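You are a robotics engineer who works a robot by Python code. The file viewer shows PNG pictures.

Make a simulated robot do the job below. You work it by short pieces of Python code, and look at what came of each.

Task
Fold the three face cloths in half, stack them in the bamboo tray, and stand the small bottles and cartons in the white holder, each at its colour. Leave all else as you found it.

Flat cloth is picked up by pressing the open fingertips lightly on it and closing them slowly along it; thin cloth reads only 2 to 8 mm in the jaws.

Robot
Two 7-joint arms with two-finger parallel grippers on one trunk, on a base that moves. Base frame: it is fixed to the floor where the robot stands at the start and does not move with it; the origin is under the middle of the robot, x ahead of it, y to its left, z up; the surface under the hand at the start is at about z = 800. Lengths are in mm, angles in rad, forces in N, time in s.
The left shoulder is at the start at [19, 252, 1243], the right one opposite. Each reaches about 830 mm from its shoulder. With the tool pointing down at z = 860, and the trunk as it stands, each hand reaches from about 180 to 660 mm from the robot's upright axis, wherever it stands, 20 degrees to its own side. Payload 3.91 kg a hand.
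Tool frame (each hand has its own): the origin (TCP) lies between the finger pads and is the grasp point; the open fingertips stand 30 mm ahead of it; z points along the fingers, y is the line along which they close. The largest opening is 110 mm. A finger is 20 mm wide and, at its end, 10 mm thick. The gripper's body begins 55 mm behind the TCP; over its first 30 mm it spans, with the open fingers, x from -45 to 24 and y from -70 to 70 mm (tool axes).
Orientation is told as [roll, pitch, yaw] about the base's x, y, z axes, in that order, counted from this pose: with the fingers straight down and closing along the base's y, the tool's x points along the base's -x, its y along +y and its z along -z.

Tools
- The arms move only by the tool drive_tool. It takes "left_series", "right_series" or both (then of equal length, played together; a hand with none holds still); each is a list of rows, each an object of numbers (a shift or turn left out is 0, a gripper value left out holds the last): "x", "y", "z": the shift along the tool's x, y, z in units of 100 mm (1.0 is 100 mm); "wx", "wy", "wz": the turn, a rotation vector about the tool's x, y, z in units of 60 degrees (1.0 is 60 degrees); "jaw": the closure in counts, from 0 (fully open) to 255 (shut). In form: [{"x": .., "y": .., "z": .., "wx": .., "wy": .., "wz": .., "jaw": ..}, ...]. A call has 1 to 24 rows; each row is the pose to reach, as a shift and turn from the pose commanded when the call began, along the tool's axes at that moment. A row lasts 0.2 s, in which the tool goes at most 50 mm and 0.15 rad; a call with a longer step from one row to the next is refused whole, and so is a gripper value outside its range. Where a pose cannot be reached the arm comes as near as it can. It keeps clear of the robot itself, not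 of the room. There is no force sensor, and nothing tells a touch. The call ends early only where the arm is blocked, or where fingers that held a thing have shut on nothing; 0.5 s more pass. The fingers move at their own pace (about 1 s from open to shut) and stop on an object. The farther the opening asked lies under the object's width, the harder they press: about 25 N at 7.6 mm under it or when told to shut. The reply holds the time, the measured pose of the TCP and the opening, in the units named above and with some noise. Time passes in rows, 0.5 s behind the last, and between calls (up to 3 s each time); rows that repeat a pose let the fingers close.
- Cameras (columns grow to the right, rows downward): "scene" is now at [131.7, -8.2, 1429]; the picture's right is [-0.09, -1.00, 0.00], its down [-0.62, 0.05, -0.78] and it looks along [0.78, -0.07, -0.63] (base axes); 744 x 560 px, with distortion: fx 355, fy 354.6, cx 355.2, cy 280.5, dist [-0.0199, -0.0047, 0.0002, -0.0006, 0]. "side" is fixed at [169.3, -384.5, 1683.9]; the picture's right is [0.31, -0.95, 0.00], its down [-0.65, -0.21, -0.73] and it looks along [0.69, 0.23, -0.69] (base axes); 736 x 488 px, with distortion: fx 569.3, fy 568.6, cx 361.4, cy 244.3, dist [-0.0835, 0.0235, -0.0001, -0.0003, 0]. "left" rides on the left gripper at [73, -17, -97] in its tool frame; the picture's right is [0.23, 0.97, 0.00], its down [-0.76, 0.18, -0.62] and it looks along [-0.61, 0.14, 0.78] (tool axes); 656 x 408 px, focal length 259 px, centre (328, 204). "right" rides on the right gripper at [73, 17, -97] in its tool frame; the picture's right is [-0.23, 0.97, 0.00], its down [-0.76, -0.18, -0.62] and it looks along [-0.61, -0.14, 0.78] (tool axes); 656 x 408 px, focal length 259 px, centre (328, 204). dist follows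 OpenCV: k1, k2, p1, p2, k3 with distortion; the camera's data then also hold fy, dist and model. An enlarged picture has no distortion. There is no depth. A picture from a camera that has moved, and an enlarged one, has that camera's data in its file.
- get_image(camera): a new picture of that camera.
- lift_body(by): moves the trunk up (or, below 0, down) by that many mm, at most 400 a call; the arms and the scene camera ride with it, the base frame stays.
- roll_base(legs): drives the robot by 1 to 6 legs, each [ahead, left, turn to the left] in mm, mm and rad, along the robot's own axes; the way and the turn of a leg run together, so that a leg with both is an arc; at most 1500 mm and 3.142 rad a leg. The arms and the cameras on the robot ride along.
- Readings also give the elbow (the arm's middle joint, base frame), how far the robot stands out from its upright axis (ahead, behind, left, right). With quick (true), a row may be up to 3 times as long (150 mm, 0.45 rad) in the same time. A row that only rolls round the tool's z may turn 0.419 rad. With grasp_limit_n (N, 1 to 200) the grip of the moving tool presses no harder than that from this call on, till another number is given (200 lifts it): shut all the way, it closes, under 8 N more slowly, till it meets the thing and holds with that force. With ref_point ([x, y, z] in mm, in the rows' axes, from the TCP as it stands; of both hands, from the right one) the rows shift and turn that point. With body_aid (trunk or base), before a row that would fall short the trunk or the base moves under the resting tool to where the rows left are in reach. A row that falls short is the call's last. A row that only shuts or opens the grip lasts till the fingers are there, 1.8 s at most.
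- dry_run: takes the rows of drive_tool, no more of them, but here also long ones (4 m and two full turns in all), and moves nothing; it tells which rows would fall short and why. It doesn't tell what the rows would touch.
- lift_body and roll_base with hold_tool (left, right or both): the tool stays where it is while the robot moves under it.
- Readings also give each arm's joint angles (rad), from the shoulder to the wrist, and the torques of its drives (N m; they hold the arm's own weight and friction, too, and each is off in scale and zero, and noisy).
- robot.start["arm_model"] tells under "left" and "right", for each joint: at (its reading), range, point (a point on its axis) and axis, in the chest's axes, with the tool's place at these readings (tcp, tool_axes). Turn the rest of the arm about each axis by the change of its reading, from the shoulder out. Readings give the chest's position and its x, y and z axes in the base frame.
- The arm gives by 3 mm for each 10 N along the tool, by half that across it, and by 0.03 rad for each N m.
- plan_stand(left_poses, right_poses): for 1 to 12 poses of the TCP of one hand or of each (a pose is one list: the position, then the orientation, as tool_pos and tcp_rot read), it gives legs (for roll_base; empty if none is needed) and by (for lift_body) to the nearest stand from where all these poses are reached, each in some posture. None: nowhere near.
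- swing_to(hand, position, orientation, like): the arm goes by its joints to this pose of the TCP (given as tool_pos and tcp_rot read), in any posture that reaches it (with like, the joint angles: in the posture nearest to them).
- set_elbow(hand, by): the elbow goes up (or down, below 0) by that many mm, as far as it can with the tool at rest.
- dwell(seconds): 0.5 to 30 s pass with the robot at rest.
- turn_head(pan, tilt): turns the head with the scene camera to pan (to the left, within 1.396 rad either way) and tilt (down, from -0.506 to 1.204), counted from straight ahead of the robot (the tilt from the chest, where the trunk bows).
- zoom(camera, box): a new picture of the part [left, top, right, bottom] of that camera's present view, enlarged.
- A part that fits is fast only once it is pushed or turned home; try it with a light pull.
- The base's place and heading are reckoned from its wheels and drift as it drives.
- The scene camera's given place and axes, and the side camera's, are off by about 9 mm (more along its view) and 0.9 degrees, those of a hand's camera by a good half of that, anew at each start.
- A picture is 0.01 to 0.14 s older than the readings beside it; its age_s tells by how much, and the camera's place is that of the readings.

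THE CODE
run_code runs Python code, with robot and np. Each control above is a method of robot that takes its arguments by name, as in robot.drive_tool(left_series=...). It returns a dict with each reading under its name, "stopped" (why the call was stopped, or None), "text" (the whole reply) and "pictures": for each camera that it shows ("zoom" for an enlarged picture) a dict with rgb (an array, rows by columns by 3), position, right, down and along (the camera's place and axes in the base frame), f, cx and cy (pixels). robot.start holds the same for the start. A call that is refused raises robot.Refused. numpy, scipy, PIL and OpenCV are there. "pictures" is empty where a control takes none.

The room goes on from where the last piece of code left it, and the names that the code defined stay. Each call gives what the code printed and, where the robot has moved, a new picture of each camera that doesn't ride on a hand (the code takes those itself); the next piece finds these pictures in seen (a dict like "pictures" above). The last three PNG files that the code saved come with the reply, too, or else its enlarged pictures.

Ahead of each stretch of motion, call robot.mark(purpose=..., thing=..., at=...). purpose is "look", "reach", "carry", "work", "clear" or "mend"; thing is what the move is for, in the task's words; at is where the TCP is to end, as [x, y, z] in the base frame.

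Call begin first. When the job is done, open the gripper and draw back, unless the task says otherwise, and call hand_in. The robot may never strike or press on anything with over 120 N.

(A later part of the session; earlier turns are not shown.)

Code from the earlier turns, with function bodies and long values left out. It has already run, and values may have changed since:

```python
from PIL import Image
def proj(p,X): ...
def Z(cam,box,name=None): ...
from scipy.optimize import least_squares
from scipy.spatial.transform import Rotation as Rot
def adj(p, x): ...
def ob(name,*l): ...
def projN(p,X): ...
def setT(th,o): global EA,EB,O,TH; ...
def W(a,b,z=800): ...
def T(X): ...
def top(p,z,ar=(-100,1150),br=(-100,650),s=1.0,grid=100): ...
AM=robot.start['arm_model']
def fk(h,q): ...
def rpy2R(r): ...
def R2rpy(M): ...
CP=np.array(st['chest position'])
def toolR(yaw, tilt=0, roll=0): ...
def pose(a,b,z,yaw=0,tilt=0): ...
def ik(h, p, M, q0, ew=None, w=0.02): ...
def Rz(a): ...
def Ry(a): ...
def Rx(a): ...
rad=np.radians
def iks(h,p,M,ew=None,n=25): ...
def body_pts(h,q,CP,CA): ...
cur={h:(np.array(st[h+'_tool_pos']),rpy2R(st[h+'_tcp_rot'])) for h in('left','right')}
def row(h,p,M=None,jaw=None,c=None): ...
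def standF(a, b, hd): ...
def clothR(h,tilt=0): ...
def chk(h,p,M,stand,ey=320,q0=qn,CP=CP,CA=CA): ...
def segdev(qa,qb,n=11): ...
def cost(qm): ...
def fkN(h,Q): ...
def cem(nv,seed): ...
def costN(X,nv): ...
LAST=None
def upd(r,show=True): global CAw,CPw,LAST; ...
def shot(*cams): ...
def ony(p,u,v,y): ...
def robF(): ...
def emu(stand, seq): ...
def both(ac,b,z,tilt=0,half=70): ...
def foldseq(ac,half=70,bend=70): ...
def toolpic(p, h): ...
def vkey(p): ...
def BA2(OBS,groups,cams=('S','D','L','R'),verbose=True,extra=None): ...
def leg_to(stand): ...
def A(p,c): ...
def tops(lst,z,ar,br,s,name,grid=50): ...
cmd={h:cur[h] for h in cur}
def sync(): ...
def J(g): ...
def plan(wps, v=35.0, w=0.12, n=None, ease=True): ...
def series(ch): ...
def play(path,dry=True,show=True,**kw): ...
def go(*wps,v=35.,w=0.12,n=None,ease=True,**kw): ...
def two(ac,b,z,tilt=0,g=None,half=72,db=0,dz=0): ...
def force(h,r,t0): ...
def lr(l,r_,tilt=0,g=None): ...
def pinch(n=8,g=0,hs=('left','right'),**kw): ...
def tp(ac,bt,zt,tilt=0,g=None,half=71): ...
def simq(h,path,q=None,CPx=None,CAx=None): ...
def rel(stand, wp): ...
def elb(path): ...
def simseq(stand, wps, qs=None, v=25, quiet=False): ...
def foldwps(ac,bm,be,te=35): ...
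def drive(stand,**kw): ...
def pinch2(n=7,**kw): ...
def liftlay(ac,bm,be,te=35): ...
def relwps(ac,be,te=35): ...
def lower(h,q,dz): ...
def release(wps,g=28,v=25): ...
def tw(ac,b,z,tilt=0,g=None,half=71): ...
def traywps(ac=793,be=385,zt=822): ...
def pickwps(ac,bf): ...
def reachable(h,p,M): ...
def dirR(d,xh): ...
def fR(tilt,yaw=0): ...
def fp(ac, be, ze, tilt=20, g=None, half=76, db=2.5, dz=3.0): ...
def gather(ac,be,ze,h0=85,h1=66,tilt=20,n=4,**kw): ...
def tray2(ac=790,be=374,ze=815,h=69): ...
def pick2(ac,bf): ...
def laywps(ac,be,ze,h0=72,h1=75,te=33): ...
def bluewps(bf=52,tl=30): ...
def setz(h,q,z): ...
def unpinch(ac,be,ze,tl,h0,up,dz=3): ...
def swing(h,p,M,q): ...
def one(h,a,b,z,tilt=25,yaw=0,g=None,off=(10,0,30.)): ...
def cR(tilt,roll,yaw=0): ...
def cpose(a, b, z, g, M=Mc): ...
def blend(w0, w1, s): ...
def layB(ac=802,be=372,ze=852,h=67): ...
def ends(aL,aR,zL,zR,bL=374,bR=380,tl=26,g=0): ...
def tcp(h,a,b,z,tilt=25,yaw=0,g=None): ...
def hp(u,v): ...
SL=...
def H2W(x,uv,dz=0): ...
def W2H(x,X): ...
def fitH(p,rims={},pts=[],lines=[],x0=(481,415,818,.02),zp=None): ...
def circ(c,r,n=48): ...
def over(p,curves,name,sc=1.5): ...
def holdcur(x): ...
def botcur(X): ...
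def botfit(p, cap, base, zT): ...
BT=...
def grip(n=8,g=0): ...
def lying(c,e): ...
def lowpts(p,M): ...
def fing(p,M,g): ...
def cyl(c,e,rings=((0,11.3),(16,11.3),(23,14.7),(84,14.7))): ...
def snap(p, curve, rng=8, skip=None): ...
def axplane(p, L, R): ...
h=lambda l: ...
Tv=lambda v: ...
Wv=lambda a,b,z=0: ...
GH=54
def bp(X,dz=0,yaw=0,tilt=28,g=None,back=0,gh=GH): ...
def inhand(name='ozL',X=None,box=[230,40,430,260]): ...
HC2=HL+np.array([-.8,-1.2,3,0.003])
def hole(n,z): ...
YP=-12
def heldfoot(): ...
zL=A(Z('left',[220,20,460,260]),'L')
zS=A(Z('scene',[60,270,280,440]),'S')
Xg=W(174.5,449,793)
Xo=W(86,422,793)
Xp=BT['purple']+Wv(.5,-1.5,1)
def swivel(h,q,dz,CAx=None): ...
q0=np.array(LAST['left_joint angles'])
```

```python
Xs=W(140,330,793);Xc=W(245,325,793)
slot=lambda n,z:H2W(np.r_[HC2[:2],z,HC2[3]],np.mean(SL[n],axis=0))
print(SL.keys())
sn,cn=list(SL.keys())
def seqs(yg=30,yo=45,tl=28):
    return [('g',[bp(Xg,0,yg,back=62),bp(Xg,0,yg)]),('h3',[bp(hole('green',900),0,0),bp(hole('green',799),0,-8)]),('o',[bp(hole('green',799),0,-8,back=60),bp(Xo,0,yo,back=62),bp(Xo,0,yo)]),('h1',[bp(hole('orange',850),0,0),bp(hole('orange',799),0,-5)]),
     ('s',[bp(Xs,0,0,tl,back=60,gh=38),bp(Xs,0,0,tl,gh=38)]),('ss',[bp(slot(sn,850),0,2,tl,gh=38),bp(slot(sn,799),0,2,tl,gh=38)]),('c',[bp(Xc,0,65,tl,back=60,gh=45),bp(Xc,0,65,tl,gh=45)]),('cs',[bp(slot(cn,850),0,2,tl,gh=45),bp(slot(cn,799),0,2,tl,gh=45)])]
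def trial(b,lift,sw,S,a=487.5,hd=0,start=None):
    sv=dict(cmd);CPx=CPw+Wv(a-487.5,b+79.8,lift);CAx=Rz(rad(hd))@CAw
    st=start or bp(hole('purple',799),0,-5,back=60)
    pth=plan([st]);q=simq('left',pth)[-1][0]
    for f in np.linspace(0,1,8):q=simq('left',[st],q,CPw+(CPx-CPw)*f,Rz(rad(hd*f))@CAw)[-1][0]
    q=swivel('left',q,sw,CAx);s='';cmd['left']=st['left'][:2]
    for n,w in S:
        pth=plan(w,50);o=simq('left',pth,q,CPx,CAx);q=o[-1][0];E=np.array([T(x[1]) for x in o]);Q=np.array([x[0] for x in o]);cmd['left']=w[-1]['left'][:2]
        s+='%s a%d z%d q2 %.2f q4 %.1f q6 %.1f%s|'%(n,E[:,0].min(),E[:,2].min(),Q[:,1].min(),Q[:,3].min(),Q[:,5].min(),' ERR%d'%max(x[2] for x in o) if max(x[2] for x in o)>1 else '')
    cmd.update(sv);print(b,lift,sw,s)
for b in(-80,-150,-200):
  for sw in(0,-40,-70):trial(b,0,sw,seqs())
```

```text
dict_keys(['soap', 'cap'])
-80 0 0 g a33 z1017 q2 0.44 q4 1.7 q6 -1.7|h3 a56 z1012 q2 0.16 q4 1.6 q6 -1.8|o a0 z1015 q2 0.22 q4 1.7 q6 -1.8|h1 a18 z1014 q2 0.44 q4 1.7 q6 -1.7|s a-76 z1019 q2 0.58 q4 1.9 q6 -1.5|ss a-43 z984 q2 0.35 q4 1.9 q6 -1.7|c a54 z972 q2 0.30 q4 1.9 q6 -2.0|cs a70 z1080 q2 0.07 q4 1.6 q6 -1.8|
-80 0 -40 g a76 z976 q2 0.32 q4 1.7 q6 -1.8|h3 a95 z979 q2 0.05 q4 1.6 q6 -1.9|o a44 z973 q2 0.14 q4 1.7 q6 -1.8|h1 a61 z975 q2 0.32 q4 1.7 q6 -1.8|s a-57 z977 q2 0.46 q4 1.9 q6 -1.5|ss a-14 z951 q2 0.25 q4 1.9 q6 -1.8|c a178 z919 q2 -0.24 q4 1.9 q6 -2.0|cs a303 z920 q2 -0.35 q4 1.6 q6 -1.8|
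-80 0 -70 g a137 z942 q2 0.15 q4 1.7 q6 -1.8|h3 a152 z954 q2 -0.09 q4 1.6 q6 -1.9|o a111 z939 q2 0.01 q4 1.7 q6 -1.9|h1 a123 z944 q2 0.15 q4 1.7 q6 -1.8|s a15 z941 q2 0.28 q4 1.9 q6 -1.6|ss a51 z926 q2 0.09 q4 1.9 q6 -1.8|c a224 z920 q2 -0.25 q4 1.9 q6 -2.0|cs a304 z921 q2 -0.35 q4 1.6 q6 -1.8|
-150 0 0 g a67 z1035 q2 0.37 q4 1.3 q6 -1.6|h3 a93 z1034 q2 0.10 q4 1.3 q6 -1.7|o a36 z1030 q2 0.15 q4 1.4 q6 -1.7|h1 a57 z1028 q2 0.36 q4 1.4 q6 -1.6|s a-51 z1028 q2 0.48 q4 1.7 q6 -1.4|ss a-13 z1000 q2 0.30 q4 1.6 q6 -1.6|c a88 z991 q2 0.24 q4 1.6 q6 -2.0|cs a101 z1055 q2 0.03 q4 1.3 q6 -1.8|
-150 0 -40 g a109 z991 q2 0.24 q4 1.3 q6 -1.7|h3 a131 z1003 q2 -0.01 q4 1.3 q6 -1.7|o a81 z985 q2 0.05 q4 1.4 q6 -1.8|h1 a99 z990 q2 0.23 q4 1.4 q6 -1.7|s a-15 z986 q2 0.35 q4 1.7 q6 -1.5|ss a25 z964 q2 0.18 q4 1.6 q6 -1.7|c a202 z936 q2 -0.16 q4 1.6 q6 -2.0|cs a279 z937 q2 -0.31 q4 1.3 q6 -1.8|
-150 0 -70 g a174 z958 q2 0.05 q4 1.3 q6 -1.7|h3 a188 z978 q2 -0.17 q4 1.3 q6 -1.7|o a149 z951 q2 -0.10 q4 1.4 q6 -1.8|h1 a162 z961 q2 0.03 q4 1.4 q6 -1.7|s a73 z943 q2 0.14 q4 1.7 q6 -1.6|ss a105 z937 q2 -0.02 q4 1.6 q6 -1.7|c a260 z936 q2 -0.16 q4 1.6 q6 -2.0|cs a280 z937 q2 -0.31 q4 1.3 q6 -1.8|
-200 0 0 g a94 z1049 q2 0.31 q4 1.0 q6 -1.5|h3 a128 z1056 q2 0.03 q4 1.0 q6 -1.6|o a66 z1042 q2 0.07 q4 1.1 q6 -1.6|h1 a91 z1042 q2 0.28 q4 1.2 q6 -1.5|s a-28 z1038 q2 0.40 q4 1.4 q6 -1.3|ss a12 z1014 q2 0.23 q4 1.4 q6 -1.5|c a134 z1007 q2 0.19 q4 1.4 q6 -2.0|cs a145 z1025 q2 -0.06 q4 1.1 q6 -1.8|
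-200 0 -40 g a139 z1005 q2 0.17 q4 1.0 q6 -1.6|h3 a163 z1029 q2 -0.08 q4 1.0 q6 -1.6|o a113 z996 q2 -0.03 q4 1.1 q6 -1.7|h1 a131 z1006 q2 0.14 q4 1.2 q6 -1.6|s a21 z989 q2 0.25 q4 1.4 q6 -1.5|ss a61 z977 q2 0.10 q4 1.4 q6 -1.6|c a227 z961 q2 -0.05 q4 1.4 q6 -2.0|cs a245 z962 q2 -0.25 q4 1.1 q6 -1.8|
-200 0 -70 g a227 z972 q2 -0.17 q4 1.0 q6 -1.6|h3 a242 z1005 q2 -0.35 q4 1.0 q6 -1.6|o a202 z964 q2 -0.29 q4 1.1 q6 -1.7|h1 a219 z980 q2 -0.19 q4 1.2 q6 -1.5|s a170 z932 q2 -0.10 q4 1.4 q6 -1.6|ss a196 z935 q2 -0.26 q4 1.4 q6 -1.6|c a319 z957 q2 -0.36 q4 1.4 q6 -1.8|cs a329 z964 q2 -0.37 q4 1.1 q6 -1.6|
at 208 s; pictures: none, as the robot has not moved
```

```python
def release(X,yaw,g=37,thing='',tilt=28,gh=GH):
    robot.mark(purpose='clear',thing=thing,at=bp(X,0,yaw,tilt,back=55,gh=gh)['left'][0].tolist())
    p,M=cmd['left'];play([{'left':(p+[0,0,max(0,(cur['left'][0]-p)[2]+.3)],M,g)}],dry=False)
X4=hole('red',799.5);BT['red']=X4
release(X4,YP,thing='red bottle')
YW=8
pa=plan([bp(X4,4,YP,g=37,back=30),bp(X4,10,YP,g=38,back=58),bp((X4+Xp)/2,14,-2,g=55,back=65),bp(Xp,0,YW,g=60,back=62)],v=34);elb(pa)
robot.mark(purpose='reach',thing='purple bottle',at=bp(Xp,0,YW)['left'][0].tolist())
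r=play(pa)
zL=inhand(X=Xp)
```

```text
t 208.3 stopped None {}
  left [530.81 403.2  871.  ] gap 37.2 elb [ 235.35  181.69 1016.1 ] q [1.0, 0.09, -1.2, 1.49, 0.36, -1.43, 0.97]
  right [715.61 290.84 925.  ] gap 80.3 elb [903.97 -35.05 952.8 ] q [0.19, 0.52, -0.14, 2.28, 0.73, -1.55, -0.2]
left elbow a 119.0 230.0 zmin 1018.0 end [ 119.  182. 1050.] [1.05, 0.43, -0.94, 1.51, 0.51, -1.46, 0.93] err 0.0
t 211.1 stopped None {}
  left [310.47 499.84 919.1 ] gap 60.8 elb [ 119.42  181.87 1049.  ] q [1.05, 0.43, -0.94, 1.51, 0.5, -1.46, 0.92]
  right [715.69 290.89 925.1 ] gap 80.3 elb [903.92 -34.96 951.9 ] q [0.19, 0.52, -0.14, 2.28, 0.73, -1.55, -0.19]
at 211 s; pictures: scene, side, ozL.png
```

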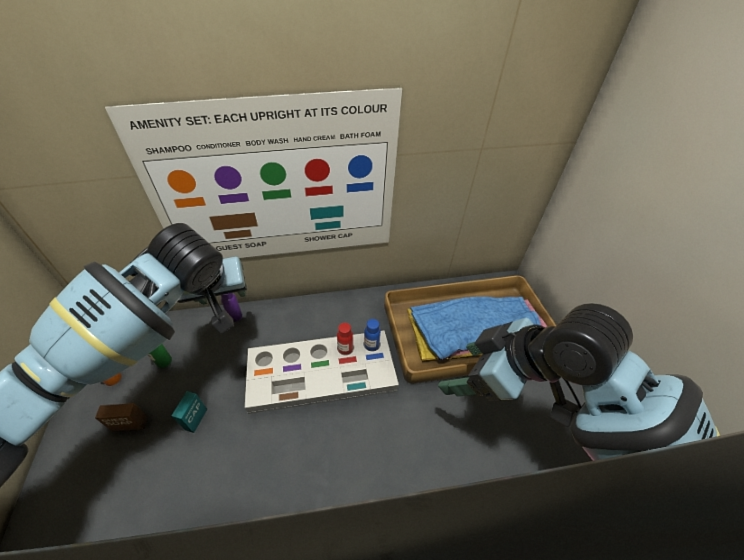

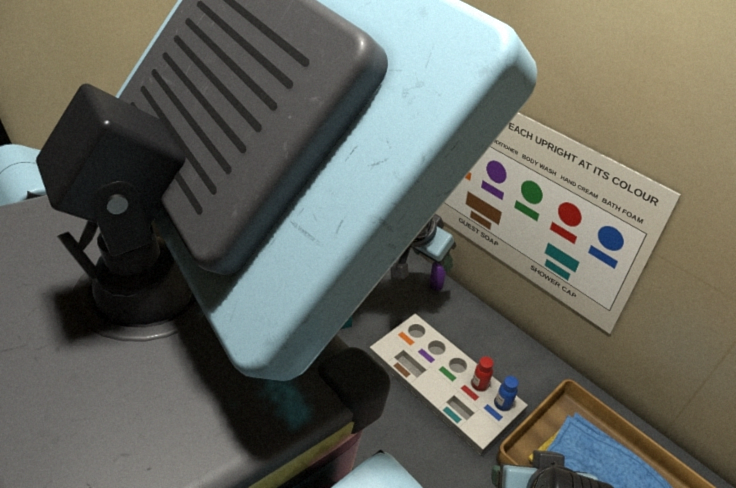

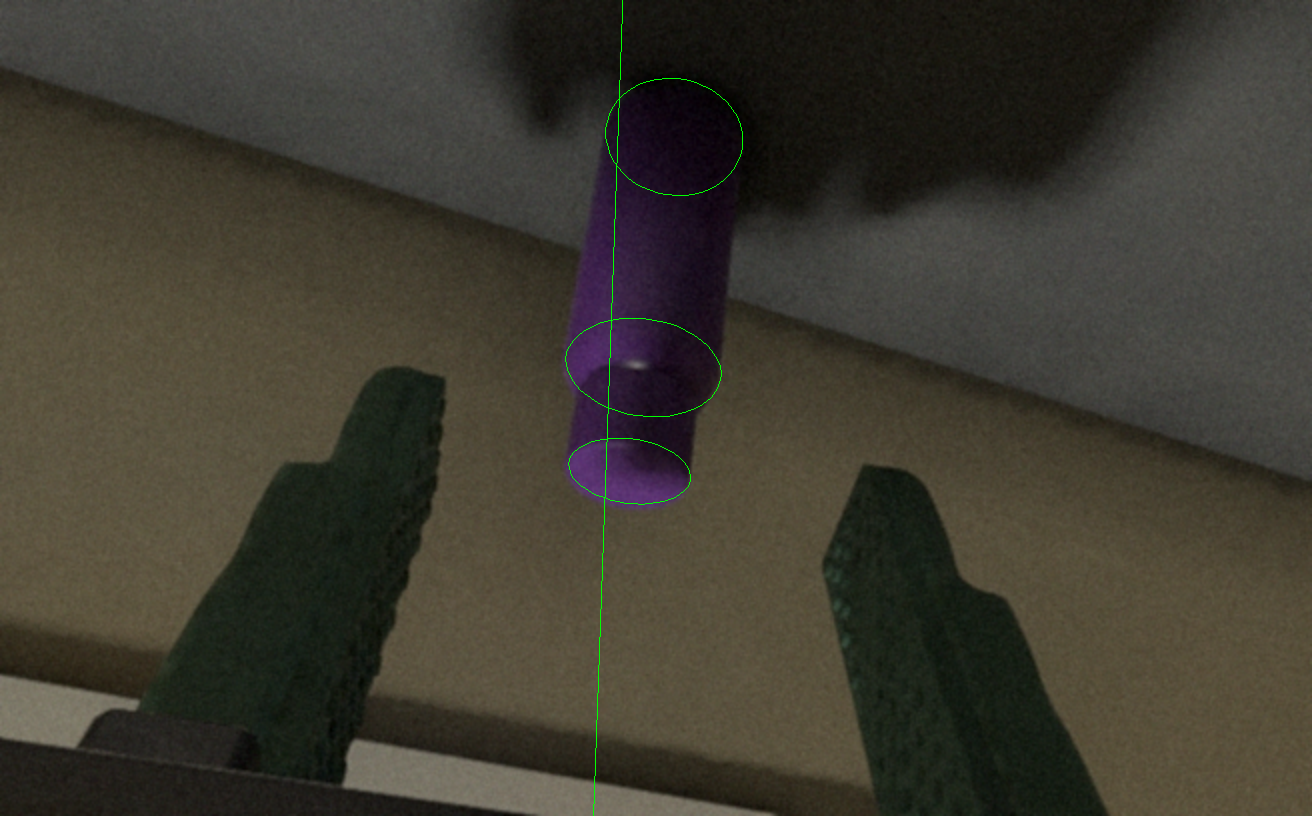

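```python
S_soap=A(Z('scene',[80,385,165,449]),'S');S_cap=A(Z('scene',[148,380,233,444]),'S');S_hold=A(Z('scene',[235,300,415,435]),'S')
R_cart=A(Z('right',[490,140,610,245]),'R')
r=go(bp(Xp,0,YW,g=56,back=25),bp(Xp,0,YW,g=46),v=22)
r=grip(8)
assert 27<r['left_finger_gap']<31
YP=0
Xh=hole('purple',828)
robot.mark(purpose='carry',thing='purple bottle',at=bp(hole('purple',799),0,YP)['left'][0].tolist())
pa=plan([bp(Xp,26,YW,g=0),bp((Xp+Xh)/2*[1,1,0]+[0,0,845],0,4,g=0),bp(Xh+Wv(-5,5,9),0,YP,g=0),bp(Xh,0,YP,g=0)],v=28);elb(pa)
r=play(pa)
zL=A(Z('left',[220,20,460,260]),'L');over(zL,botcur(heldfoot())+holdcur(HC2),'ozL',2)
zD=Z('side',[400,300,480,370],'zD')
```

```text
t 212.4 stopped None {}
  left [306.01 528.89 863.9 ] gap 45.9 elb [ 142.63  187.19 1044.1 ] q [1.05, 0.36, -0.98, 1.26, 0.48, -1.27, 0.87]
  right [715.64 290.98 925.2 ] gap 80.3 elb [903.34 -34.38 951.9 ] q [0.19, 0.52, -0.14, 2.28, 0.73, -1.55, -0.19]
t 213.9 stopped None {}
  left [306.22 529.13 863.8 ] gap 29.2 elb [ 143.58  187.75 1043.9 ] q [1.05, 0.36, -0.98, 1.26, 0.48, -1.27, 0.87]
  right [715.61 290.84 925.  ] gap 80.3 elb [903.34 -34.38 951.9 ] q [0.19, 0.52, -0.14, 2.28, 0.73, -1.55, -0.19]
left elbow a 133.0 159.0 zmin 1014.0 end [ 159.  168. 1014.] [0.95, 0.31, -1.1, 1.76, 0.37, -1.6, 1.09] err 0.0
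t 216.3 stopped None {}
  left [428.19 399.5  899.3 ] gap 29.2 elb [ 161.57  167.25 1012.9 ] q [0.95, 0.31, -1.09, 1.76, 0.37, -1.6, 1.1]
  right [715.5  291.01 925.1 ] gap 80.3 elb [903.82 -34.79 951.9 ] q [0.19, 0.52, -0.14, 2.28, 0.73, -1.55, -0.19]
at 216 s; pictures: scene, side, ozL.png, zD.png
```

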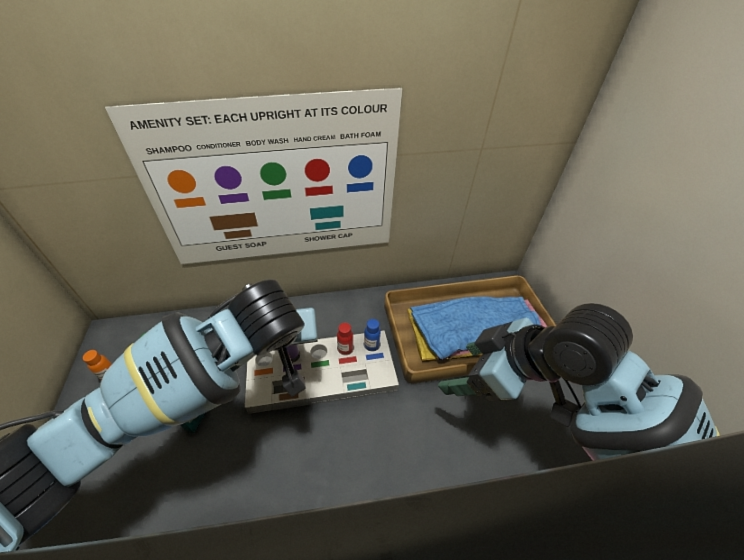

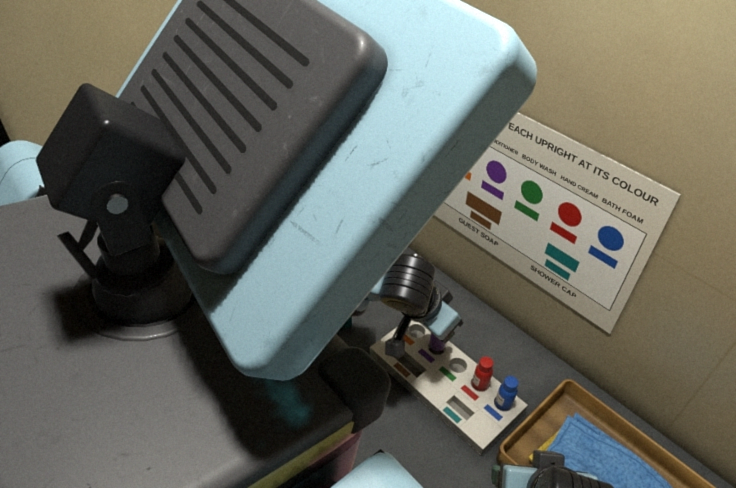

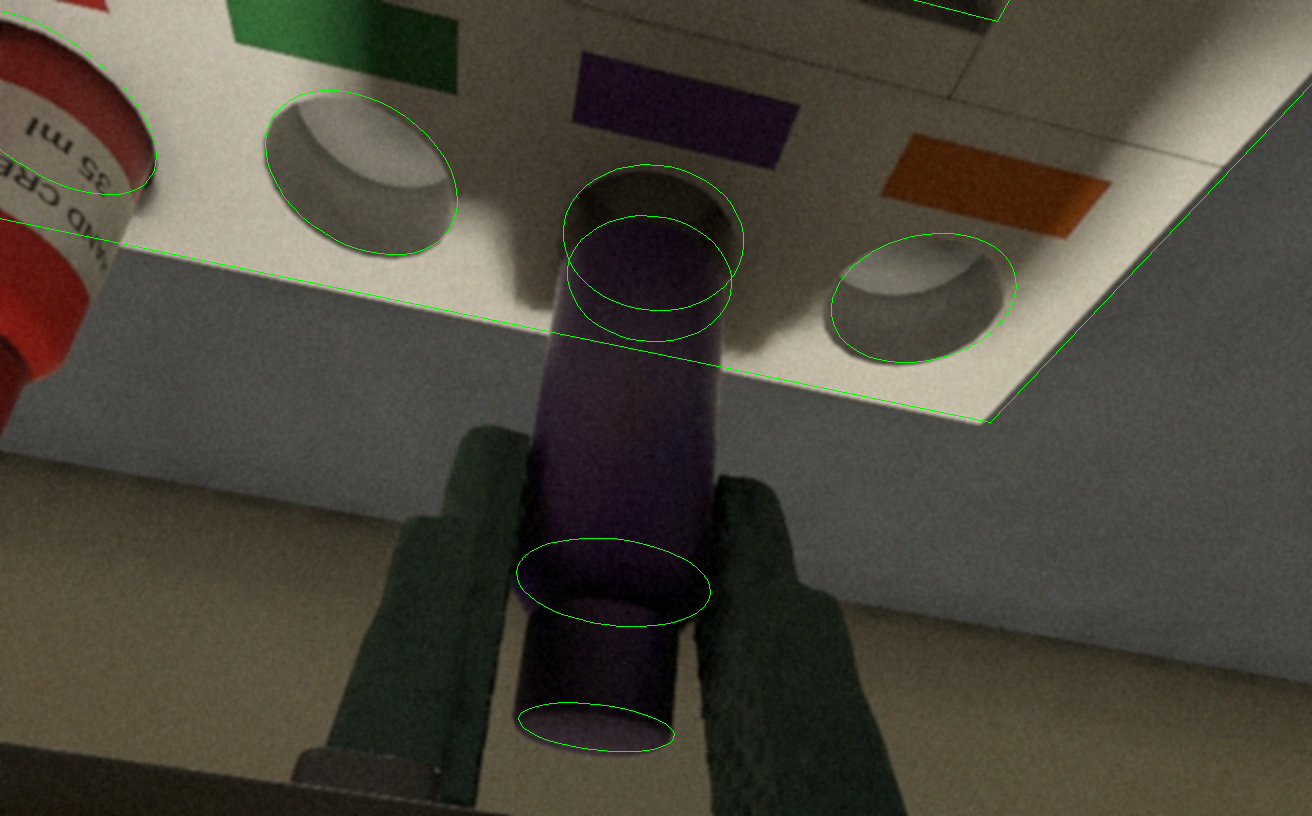

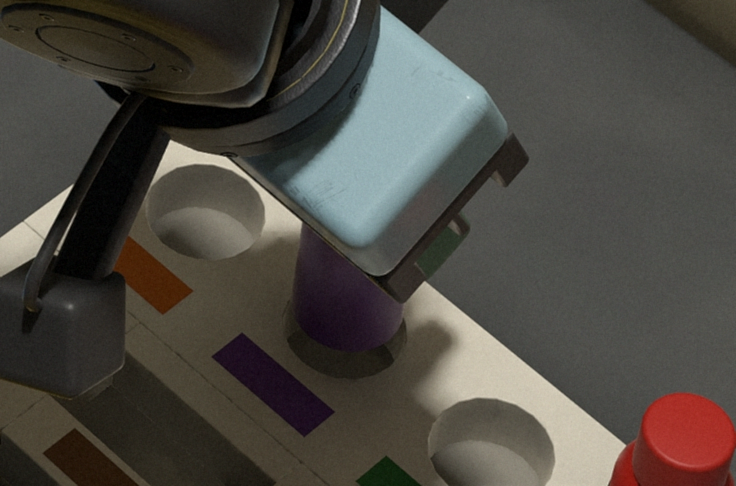

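```python
dd=Wv(.2,.2)
r=go(bp(hole('purple',818)+dd,0,YP,g=0),bp(hole('purple',799)+dd,0,YP,g=0),v=8)
print('dz',(cur['left'][0]-cmd['left'][0])[2],T(heldfoot()))
zL=A(Z('left',[220,20,460,260]),'L');over(zL,botcur(heldfoot())+holdcur(HC2),'ozL',2)
Image.fromarray(np.vstack([S_soap['rgb'],S_cap['rgb']])).save('cart.png');Image.fromarray(R_cart['rgb']).save('rcart.png')
```

```text
t 217.6 stopped None {}
  left [428.24 400.   870.9 ] gap 29.2 elb [ 162.42  159.5  1005.1 ] q [0.92, 0.3, -1.11, 1.7, 0.33, -1.53, 1.09]
  right [715.61 290.84 925.1 ] gap 80.3 elb [904.06 -35.   953.2 ] q [0.19, 0.52, -0.14, 2.28, 0.73, -1.55, -0.19]
dz -0.15895185717840832 [428.08 409.41 799.24]
at 218 s; pictures: scene, side, ozL.png, cart.png, rcart.png
```

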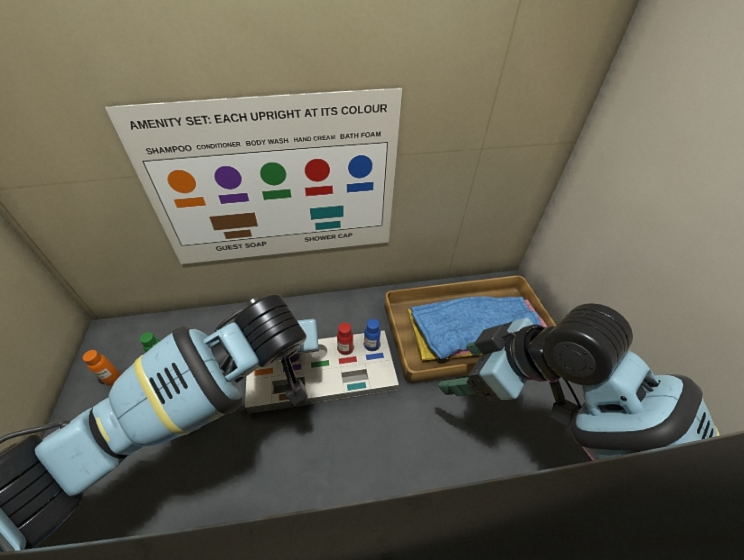

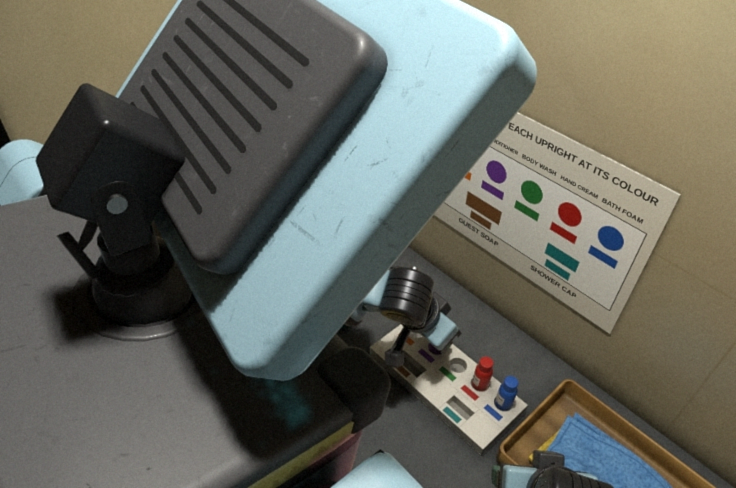

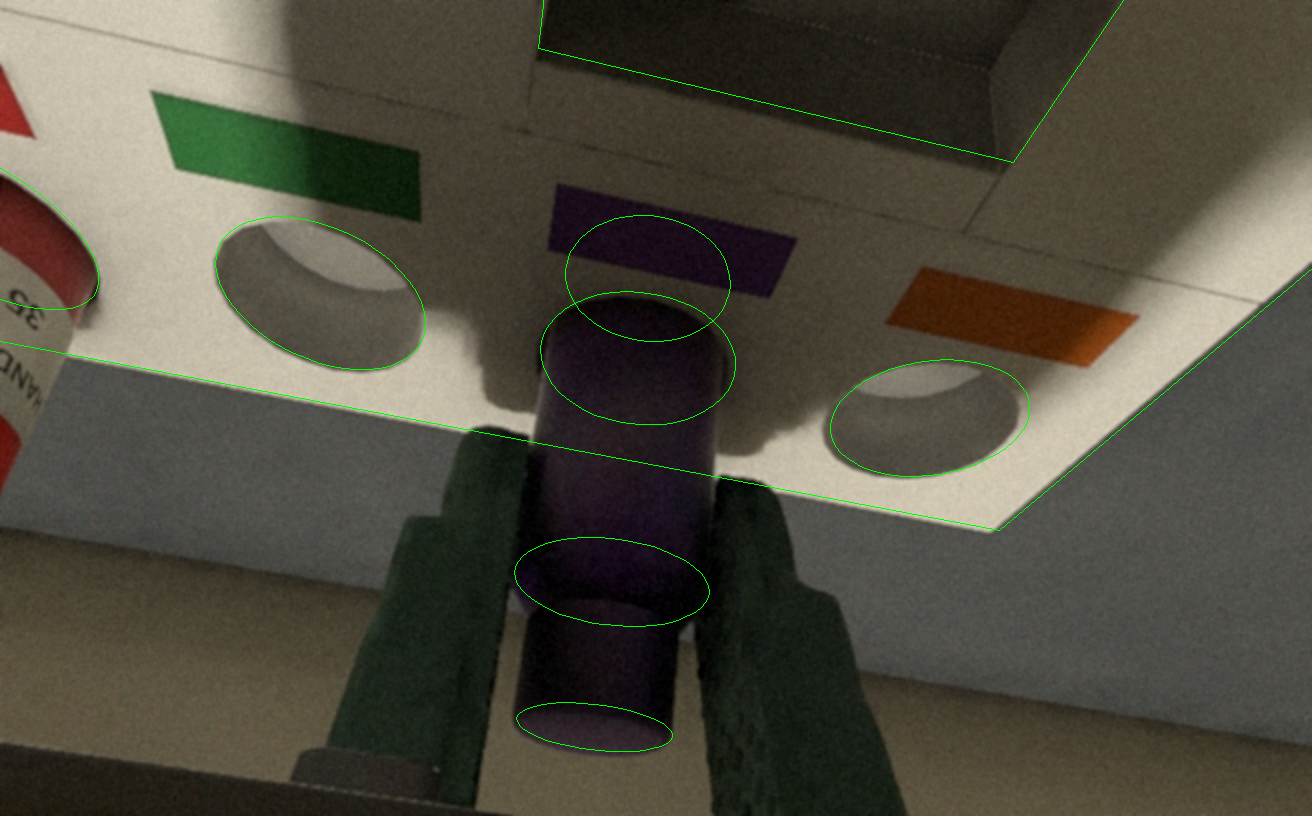

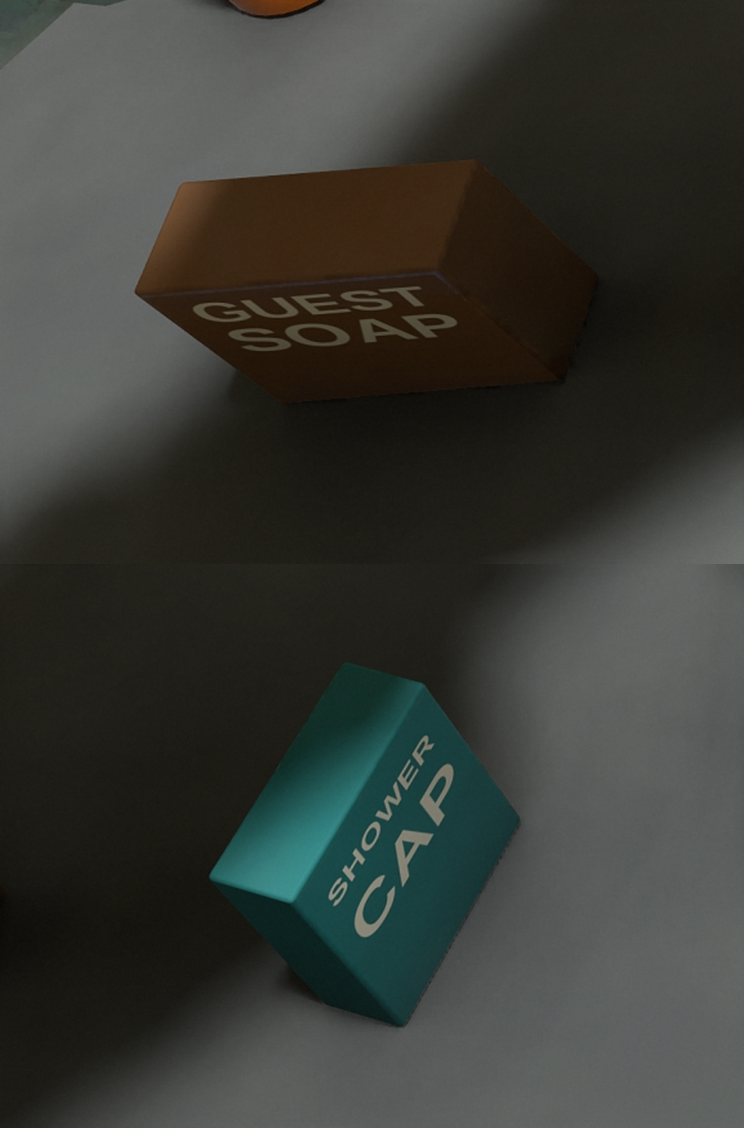

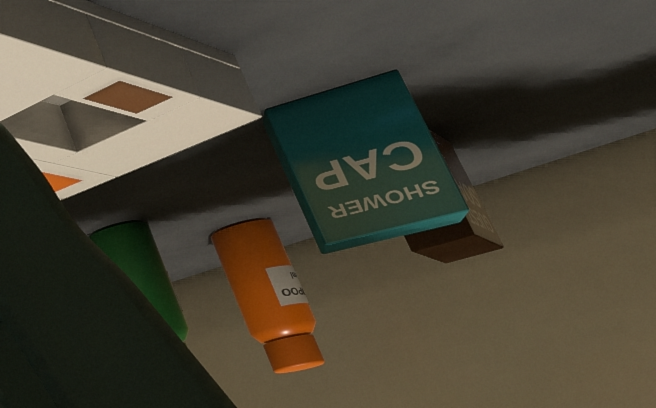

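```python
X2=hole('purple',799)+dd;BT['purple']=X2
release(X2,YP,g=42,thing='purple bottle')
r=go(bp(X2,4,YP,g=42,back=30),bp(X2+Wv(-5,0),14,YP,g=46,back=60),v=30)
def boxpts(x):
    # x: a,b,z,yaw(deg),L,D,H ; keys: t/b, f/k (front/back), l/r
    c,s=np.cos(rad(x[3])),np.sin(rad(x[3]));o={}
    for kz,z in(('b',0),('t',x[6])):
        for kv,v in(('f',-x[5]/2),('k',x[5]/2)):
            for ku,u in(('l',-x[4]/2),('r',x[4]/2)):o[kz+kv+ku]=W(x[0]+c*u-s*v,x[1]+s*u+c*v,x[2]+z)
    return o
def boxcur(x):
    o=boxpts(x);return [[o[z+k] for k in('fl','fr','kr','kl','fl')] for z in'bt']+[[o['b'+k],o['t'+k]] for k in('fl','fr','kr','kl')]
def boxfit(obs,x0,free=(0,1,3,4,5,6)):
    x0=np.array(x0,float);free=list(free)
    def f(y):
        x=x0.copy();x[free]=y;o=boxpts(x);return np.concatenate([proj(p,o[k])-uv for p,dct in obs for k,uv in dct.items()])
    s=least_squares(f,x0[free]);x=x0.copy();x[free]=s.x;print(x,'res',np.round(s.fun,1));return x
Bs=boxfit([(S_soap,{'tkl':(180,184),'tkr':(477,158),'tfr':(437,273),'tfl':(135,293),'bfl':(288,403),'bfr':(565,379),'bkr':(600,278)})],[140,330,793,0,56,21,50])
Bc=boxfit([(S_cap,{'tkr':(346,98),'tfr':(424,119),'tfl':(293,340),'tkl':(209,318),'bfr':(521,257),'bfl':(403,463),'bkl':(325,441)})],[245,325,793,65,43,17,58])
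Bc2=boxfit([(R_cart,{'bfr':(265,110),'bfl':(399,69),'tfl':(469,210),'tfr':(320,248)})],Bc,free=(0,1,2,3,6))
for b in(-185,-195):
  for sw in(-55,-65):trial(b,0,sw,seqs(20,35),start={'left':(cmd['left'][0],cmd['left'][1],46)})
```

```text
t 218.2 stopped None {}
  left [428.34 399.83 870.8 ] gap 42.2 elb [ 161.56  159.   1005.1 ] q [0.92, 0.3, -1.11, 1.7, 0.34, -1.53, 1.09]
  right [715.61 290.84 925.  ] gap 80.3 elb [904.07 -35.22 952.  ] q [0.19, 0.52, -0.14, 2.28, 0.73, -1.55, -0.19]
t 219.3 stopped None {}
  left [422.49 371.54 937.5 ] gap 46.1 elb [ 149.91  167.34 1018.1 ] q [0.96, 0.34, -1.07, 1.92, 0.4, -1.74, 1.13]
  right [715.61 290.84 924.8 ] gap 80.3 elb [903.75 -35.06 953.  ] q [0.19, 0.52, -0.14, 2.28, 0.73, -1.55, -0.2]
[142.47 327.88 793.    -3.18  55.56  21.57  56.63] res [ 2.4 -0.8 -0.7  2.3  0.  -4.1  0.2  0.  -2.6  1.4  1.   2.3 -0.4 -0.9]
[256.75 321.13 793.    67.37  44.25  17.46  61.61] res [-0.9  1.   0.6  1.4 -0.9  0.   0.2 -1.7  0.2 -2.6  0.1  1.2  0.8  0.6]
[261.69 320.86 800.09  69.52  44.25  17.46  60.7 ] res [-2.7  1.6 -0.8  0.1  0.8  0.1  2.5 -1.7]
-185 0 -55 g a143 z983 q2 0.08 q4 1.2 q6 -1.7|h3 a167 z1004 q2 -0.14 q4 1.1 q6 -1.7|o a119 z971 q2 -0.08 q4 1.2 q6 -1.7|h1 a138 z984 q2 0.07 q4 1.3 q6 -1.6|s a54 z963 q2 0.18 q4 1.5 q6 -1.5|ss a90 z956 q2 0.02 q4 1.5 q6 -1.6|c a246 z952 q2 -0.07 q4 1.5 q6 -2.0|cs a254 z953 q2 -0.26 q4 1.2 q6 -1.8|
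-185 0 -65 g a174 z971 q2 -0.02 q4 1.2 q6 -1.7|h3 a193 z995 q2 -0.22 q4 1.1 q6 -1.7|o a151 z959 q2 -0.16 q4 1.2 q6 -1.7|h1 a167 z975 q2 -0.03 q4 1.3 q6 -1.6|s a100 z945 q2 0.07 q4 1.5 q6 -1.6|ss a131 z941 q2 -0.08 q4 1.5 q6 -1.6|c a272 z949 q2 -0.18 q4 1.5 q6 -1.9|cs a280 z951 q2 -0.33 q4 1.2 q6 -1.8|
-195 0 -55 g a151 z986 q2 0.06 q4 1.1 q6 -1.7|h3 a174 z1009 q2 -0.16 q4 1.1 q6 -1.6|o a127 z973 q2 -0.10 q4 1.2 q6 -1.7|h1 a146 z988 q2 0.04 q4 1.2 q6 -1.6|s a64 z963 q2 0.15 q4 1.5 q6 -1.5|ss a99 z956 q2 -0.00 q4 1.5 q6 -1.6|c a245 z957 q2 -0.09 q4 1.4 q6 -2.0|cs a253 z958 q2 -0.27 q4 1.1 q6 -1.8|
-195 0 -65 g a185 z974 q2 -0.06 q4 1.1 q6 -1.7|h3 a203 z1000 q2 -0.25 q4 1.1 q6 -1.6|o a163 z961 q2 -0.19 q4 1.2 q6 -1.7|h1 a178 z979 q2 -0.07 q4 1.2 q6 -1.6|s a116 z942 q2 0.03 q4 1.5 q6 -1.6|ss a146 z941 q2 -0.12 q4 1.5 q6 -1.6|c a283 z953 q2 -0.22 q4 1.4 q6 -1.9|cs a291 z956 q2 -0.36 q4 1.1 q6 -1.7|
at 219 s; pictures: scene, side
```

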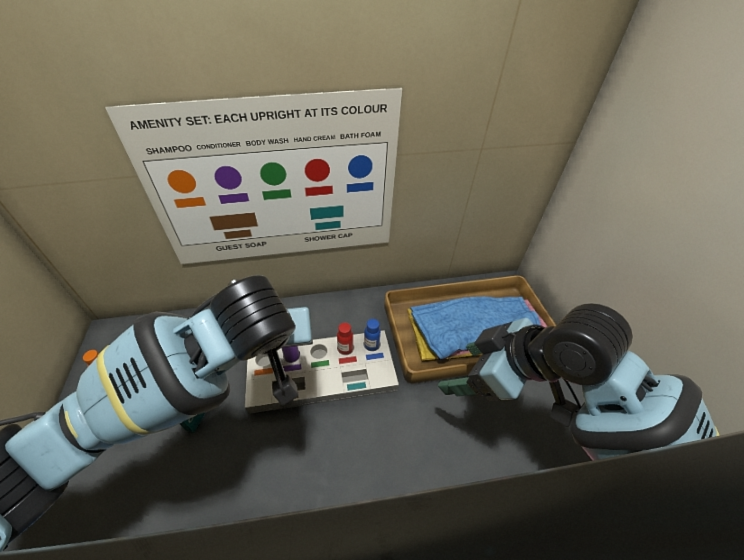

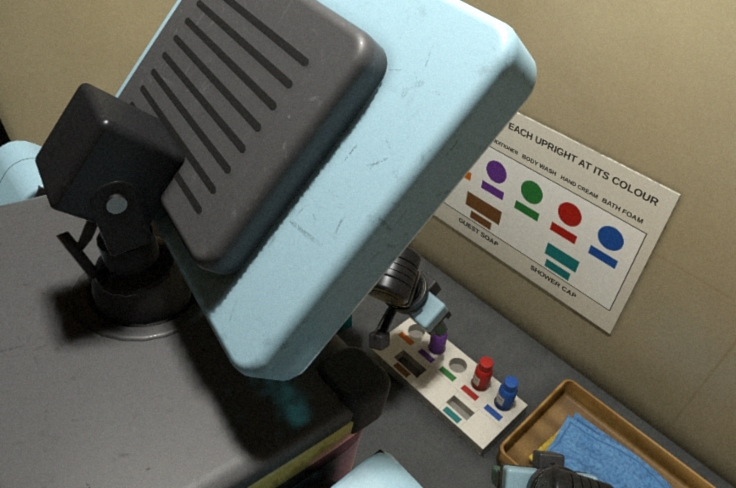

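```python
Xs=W(142.5,328,793);Xc=W(257,321,793)
def trial2(b,sw,S):
    sv=dict(cmd);dv=Wv(0,b+79.8,0);CPx=CPw+dv;CAx=CAw
    q=swivel('left',LAST['left_joint angles'],sw);s=str(q.round(2))+str(T(CPx+CAx@fk('left',q)[2][3]).round());cmd['left']=(cmd['left'][0]+dv,cmd['left'][1])
    for n,w in S:
        pth=plan(w,50);o=simq('left',pth,q,CPx,CAx);q=o[-1][0];E=np.array([T(x[1]) for x in o]);Q=np.array([x[0] for x in o]);cmd['left']=w[-1]['left'][:2]
        s+='%s a%d z%d q2 %.2f q4 %.1f q6 %.1f%s|'%(n,E[:,0].min(),E[:,2].min(),Q[:,1].min(),Q[:,3].min(),Q[:,5].min(),' ERR%d'%max(x[2] for x in o) if max(x[2] for x in o)>1 else '')
    cmd.update(sv);print(b,sw,s)
for sw in(-60,-70,-76,-82):trial2(-195,sw,seqs(20,35))
print(LAST['stands out'])
```

```text
-195 -60 [ 0.68  0.13 -0.74  1.92  0.09 -1.82  0.76][214.  -7. 958.]g a136 z960 q2 0.17 q4 1.1 q6 -1.8|h3 a163 z1014 q2 -0.12 q4 1.1 q6 -1.6|o a112 z980 q2 -0.07 q4 1.2 q6 -1.7|h1 a133 z994 q2 0.09 q4 1.2 q6 -1.6|s a45 z972 q2 0.20 q4 1.5 q6 -1.5|ss a82 z964 q2 0.05 q4 1.5 q6 -1.6|c a243 z957 q2 -0.07 q4 1.5 q6 -2.0|cs a254 z958 q2 -0.25 q4 1.1 q6 -1.8|
-195 -70 [ 0.62  0.06 -0.66  1.92 -0.   -1.83  0.66][236. -22. 948.]g a157 z949 q2 0.10 q4 1.1 q6 -1.8|h3 a179 z1007 q2 -0.17 q4 1.1 q6 -1.6|o a134 z970 q2 -0.12 q4 1.2 q6 -1.7|h1 a151 z986 q2 0.02 q4 1.2 q6 -1.6|s a74 z958 q2 0.13 q4 1.5 q6 -1.5|ss a108 z952 q2 -0.02 q4 1.5 q6 -1.6|c a258 z955 q2 -0.13 q4 1.5 q6 -2.0|cs a266 z957 q2 -0.28 q4 1.1 q6 -1.8|
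-195 -76 [ 0.57 -0.01 -0.6   1.92 -0.07 -1.83  0.57][255. -35. 942.]g a174 z943 q2 0.03 q4 1.1 q6 -1.8|h3 a194 z1002 q2 -0.22 q4 1.1 q6 -1.6|o a151 z964 q2 -0.16 q4 1.2 q6 -1.7|h1 a167 z982 q2 -0.03 q4 1.2 q6 -1.6|s a100 z948 q2 0.07 q4 1.5 q6 -1.6|ss a131 z945 q2 -0.08 q4 1.5 q6 -1.6|c a277 z954 q2 -0.19 q4 1.5 q6 -1.9|cs a284 z956 q2 -0.33 q4 1.1 q6 -1.8|
-195 -82 [ 0.49 -0.14 -0.48  1.92 -0.22 -1.8   0.4 ][297. -60. 937.]g a207 z937 q2 -0.11 q4 1.1 q6 -1.8|h3 a223 z997 q2 -0.31 q4 1.1 q6 -1.6|o a183 z957 q2 -0.26 q4 1.2 q6 -1.7|h1 a200 z977 q2 -0.15 q4 1.2 q6 -1.6|s a153 z933 q2 -0.05 q4 1.5 q6 -1.6|ss a180 z934 q2 -0.21 q4 1.5 q6 -1.6|c a314 z953 q2 -0.33 q4 1.5 q6 -1.8|cs a322 z959 q2 -0.37 q4 1.1 q6 -1.7|
[480.0, 280.0, 410.0, 490.0]
at 219 s; pictures: none, as the robot has not moved
```

```python
robot.mark(purpose='reach',thing='green bottle',at=bp(Xg,0,20)['left'][0].tolist())
r=drive((487.5,-195,0.1))
r=upd(robot.set_elbow(hand='left',by=-77));sync()
print(T(CPw))
zS=A(Z('scene',[80,250,300,415]),'S')
over(zS,botcur(Xg)+botcur(Xo)+boxcur(Bs)+boxcur(Bc),'ozS',1.7)
pL,pR=shot('left','right');over(A(pL,'L'),holdcur(HC2)+botcur(X2)+botcur(X4),'oL',2)
```

```text
t 221.1 stopped None {}
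  left [423.07 252.92 936.9 ] gap 46.1 elb [ 150.45   48.   1018.1 ] q [0.96, 0.34, -1.07, 1.92, 0.4, -1.74, 1.13]
  right [715.78 172.33 924.8 ] gap 80.3 elb [ 903.82 -153.4   953.  ] q [0.19, 0.52, -0.14, 2.28, 0.73, -1.55, -0.2]
stand [ 488.45 -200.31] 0.1 [480.0, 280.0, 410.0, 490.0]
t 222.5 stopped None {}
  left [422.35 252.38 937.2 ] gap 46.1 elb [249.56 -35.33 944.1 ] q [0.59, 0.01, -0.62, 1.92, -0.05, -1.83, 0.6]
  right [715.64 171.78 924.9 ] gap 80.3 elb [ 903.82 -153.4   953.  ] q [0.19, 0.52, -0.14, 2.28, 0.73, -1.55, -0.2]
[ 489.11 -201.43 1247.4 ]
at 223 s; pictures: scene, side, left.png, right.png, oL.png
```

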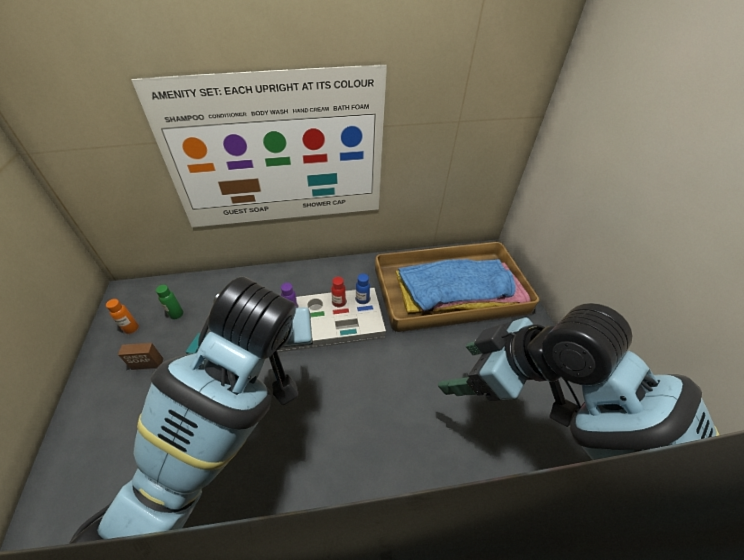

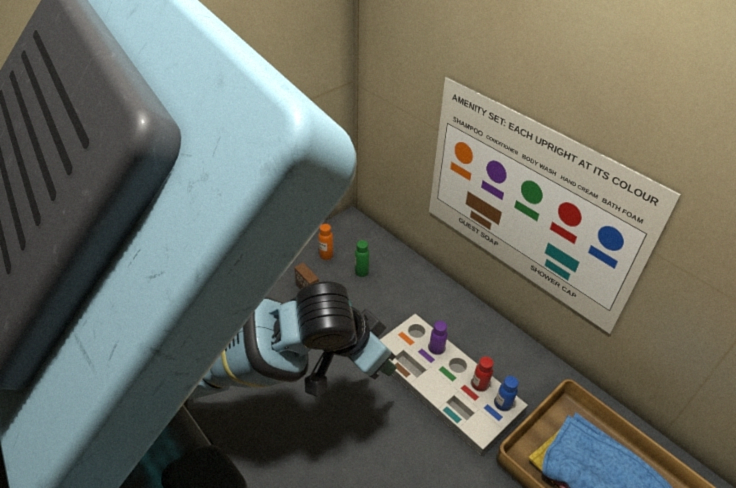

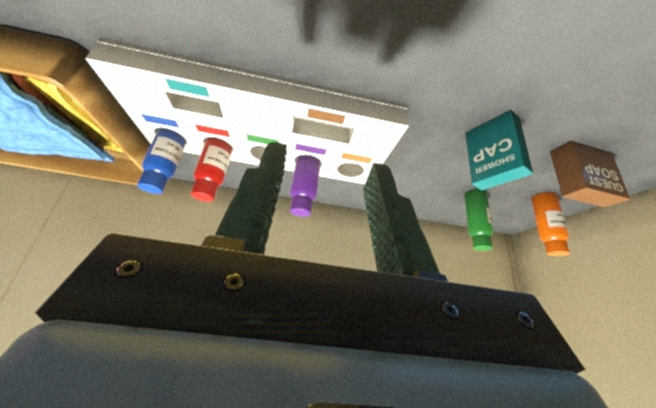

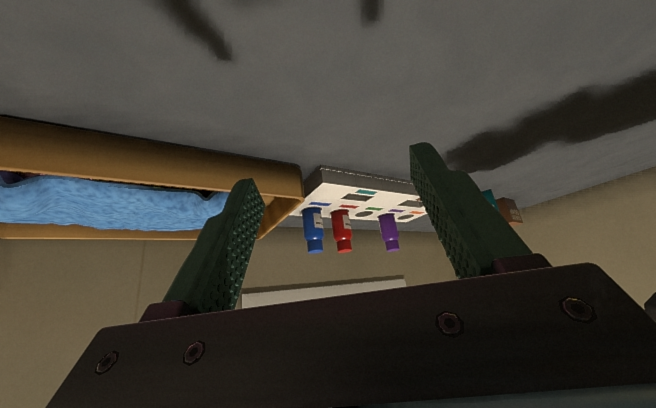

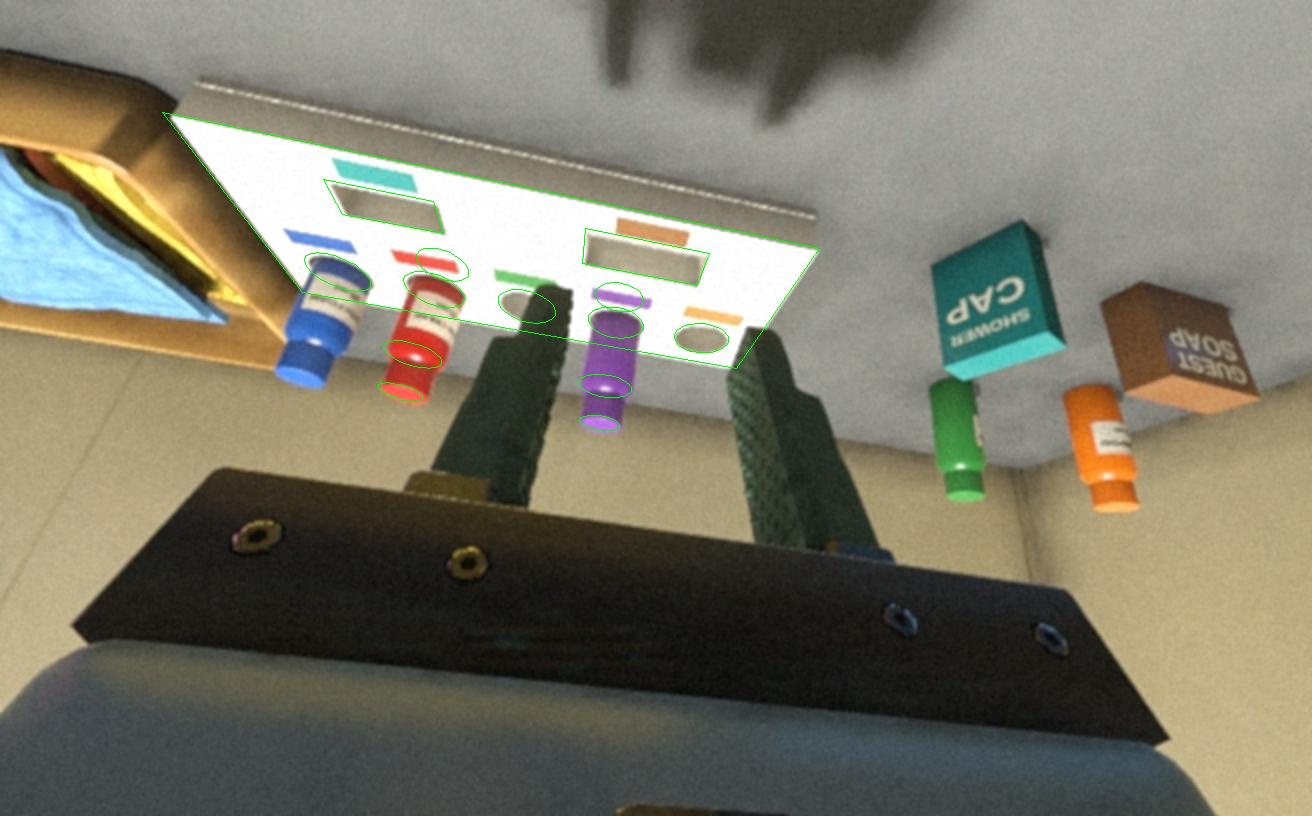

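```python
L_all=A(Z('left',[440,100,656,270]),'L')
over(L_all,botcur(Xg)+botcur(Xo)+boxcur(Bs)+boxcur(Bc),'ozL',2)
over(zS,botcur(Xg)+botcur(Xo)+boxcur(Bs)+boxcur(Bc),'ozS',1.7)
YW=20
pa=plan([{'left':(W(300,345,945),fR(28,10),56)},bp(Xg,0,YW,g=62,back=66)],v=36);elb(pa)
for s in pa:
    p_,M_,g=s['left'];lp=np.array(lowpts(p_,M_));print(T(p_).round(),T(lp[0]).round(),T(lp[1]).round(),'cam',T(lp[9]).round())
```

```text
left elbow a 170.0 244.0 zmin 947.0 end [170.  36. 999.] [0.85, 0.22, -0.24, 1.38, 0.1, -1.54, 0.5] err 0.0
[407. 266. 940.] [374. 279. 914.] [438. 280. 913.] cam [426. 153. 970.]
[387. 282. 942.] [354. 294. 916.] [418. 298. 916.] cam [409. 170. 973.]
[363. 300. 944.] [330. 312. 918.] [394. 317. 917.] cam [389. 189. 975.]
[337. 320. 945.] [303. 330. 918.] [367. 337. 918.] cam [367. 210. 975.]
[309. 339. 945.] [275. 348. 919.] [338. 358. 919.] cam [344. 230. 976.]
[281. 357. 944.] [247. 365. 918.] [310. 378. 918.] cam [320. 250. 975.]
[254. 374. 940.] [219. 380. 914.] [281. 396. 914.] cam [297. 269. 971.]
[228. 389. 935.] [193. 393. 908.] [255. 411. 908.] cam [276. 286. 965.]
[206. 401. 929.] [171. 404. 902.] [232. 424. 902.] cam [257. 299. 959.]
[188. 410. 923.] [153. 412. 897.] [213. 434. 897.] cam [242. 310. 954.]
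at 223 s; pictures: ozL.png, ozS.png
```

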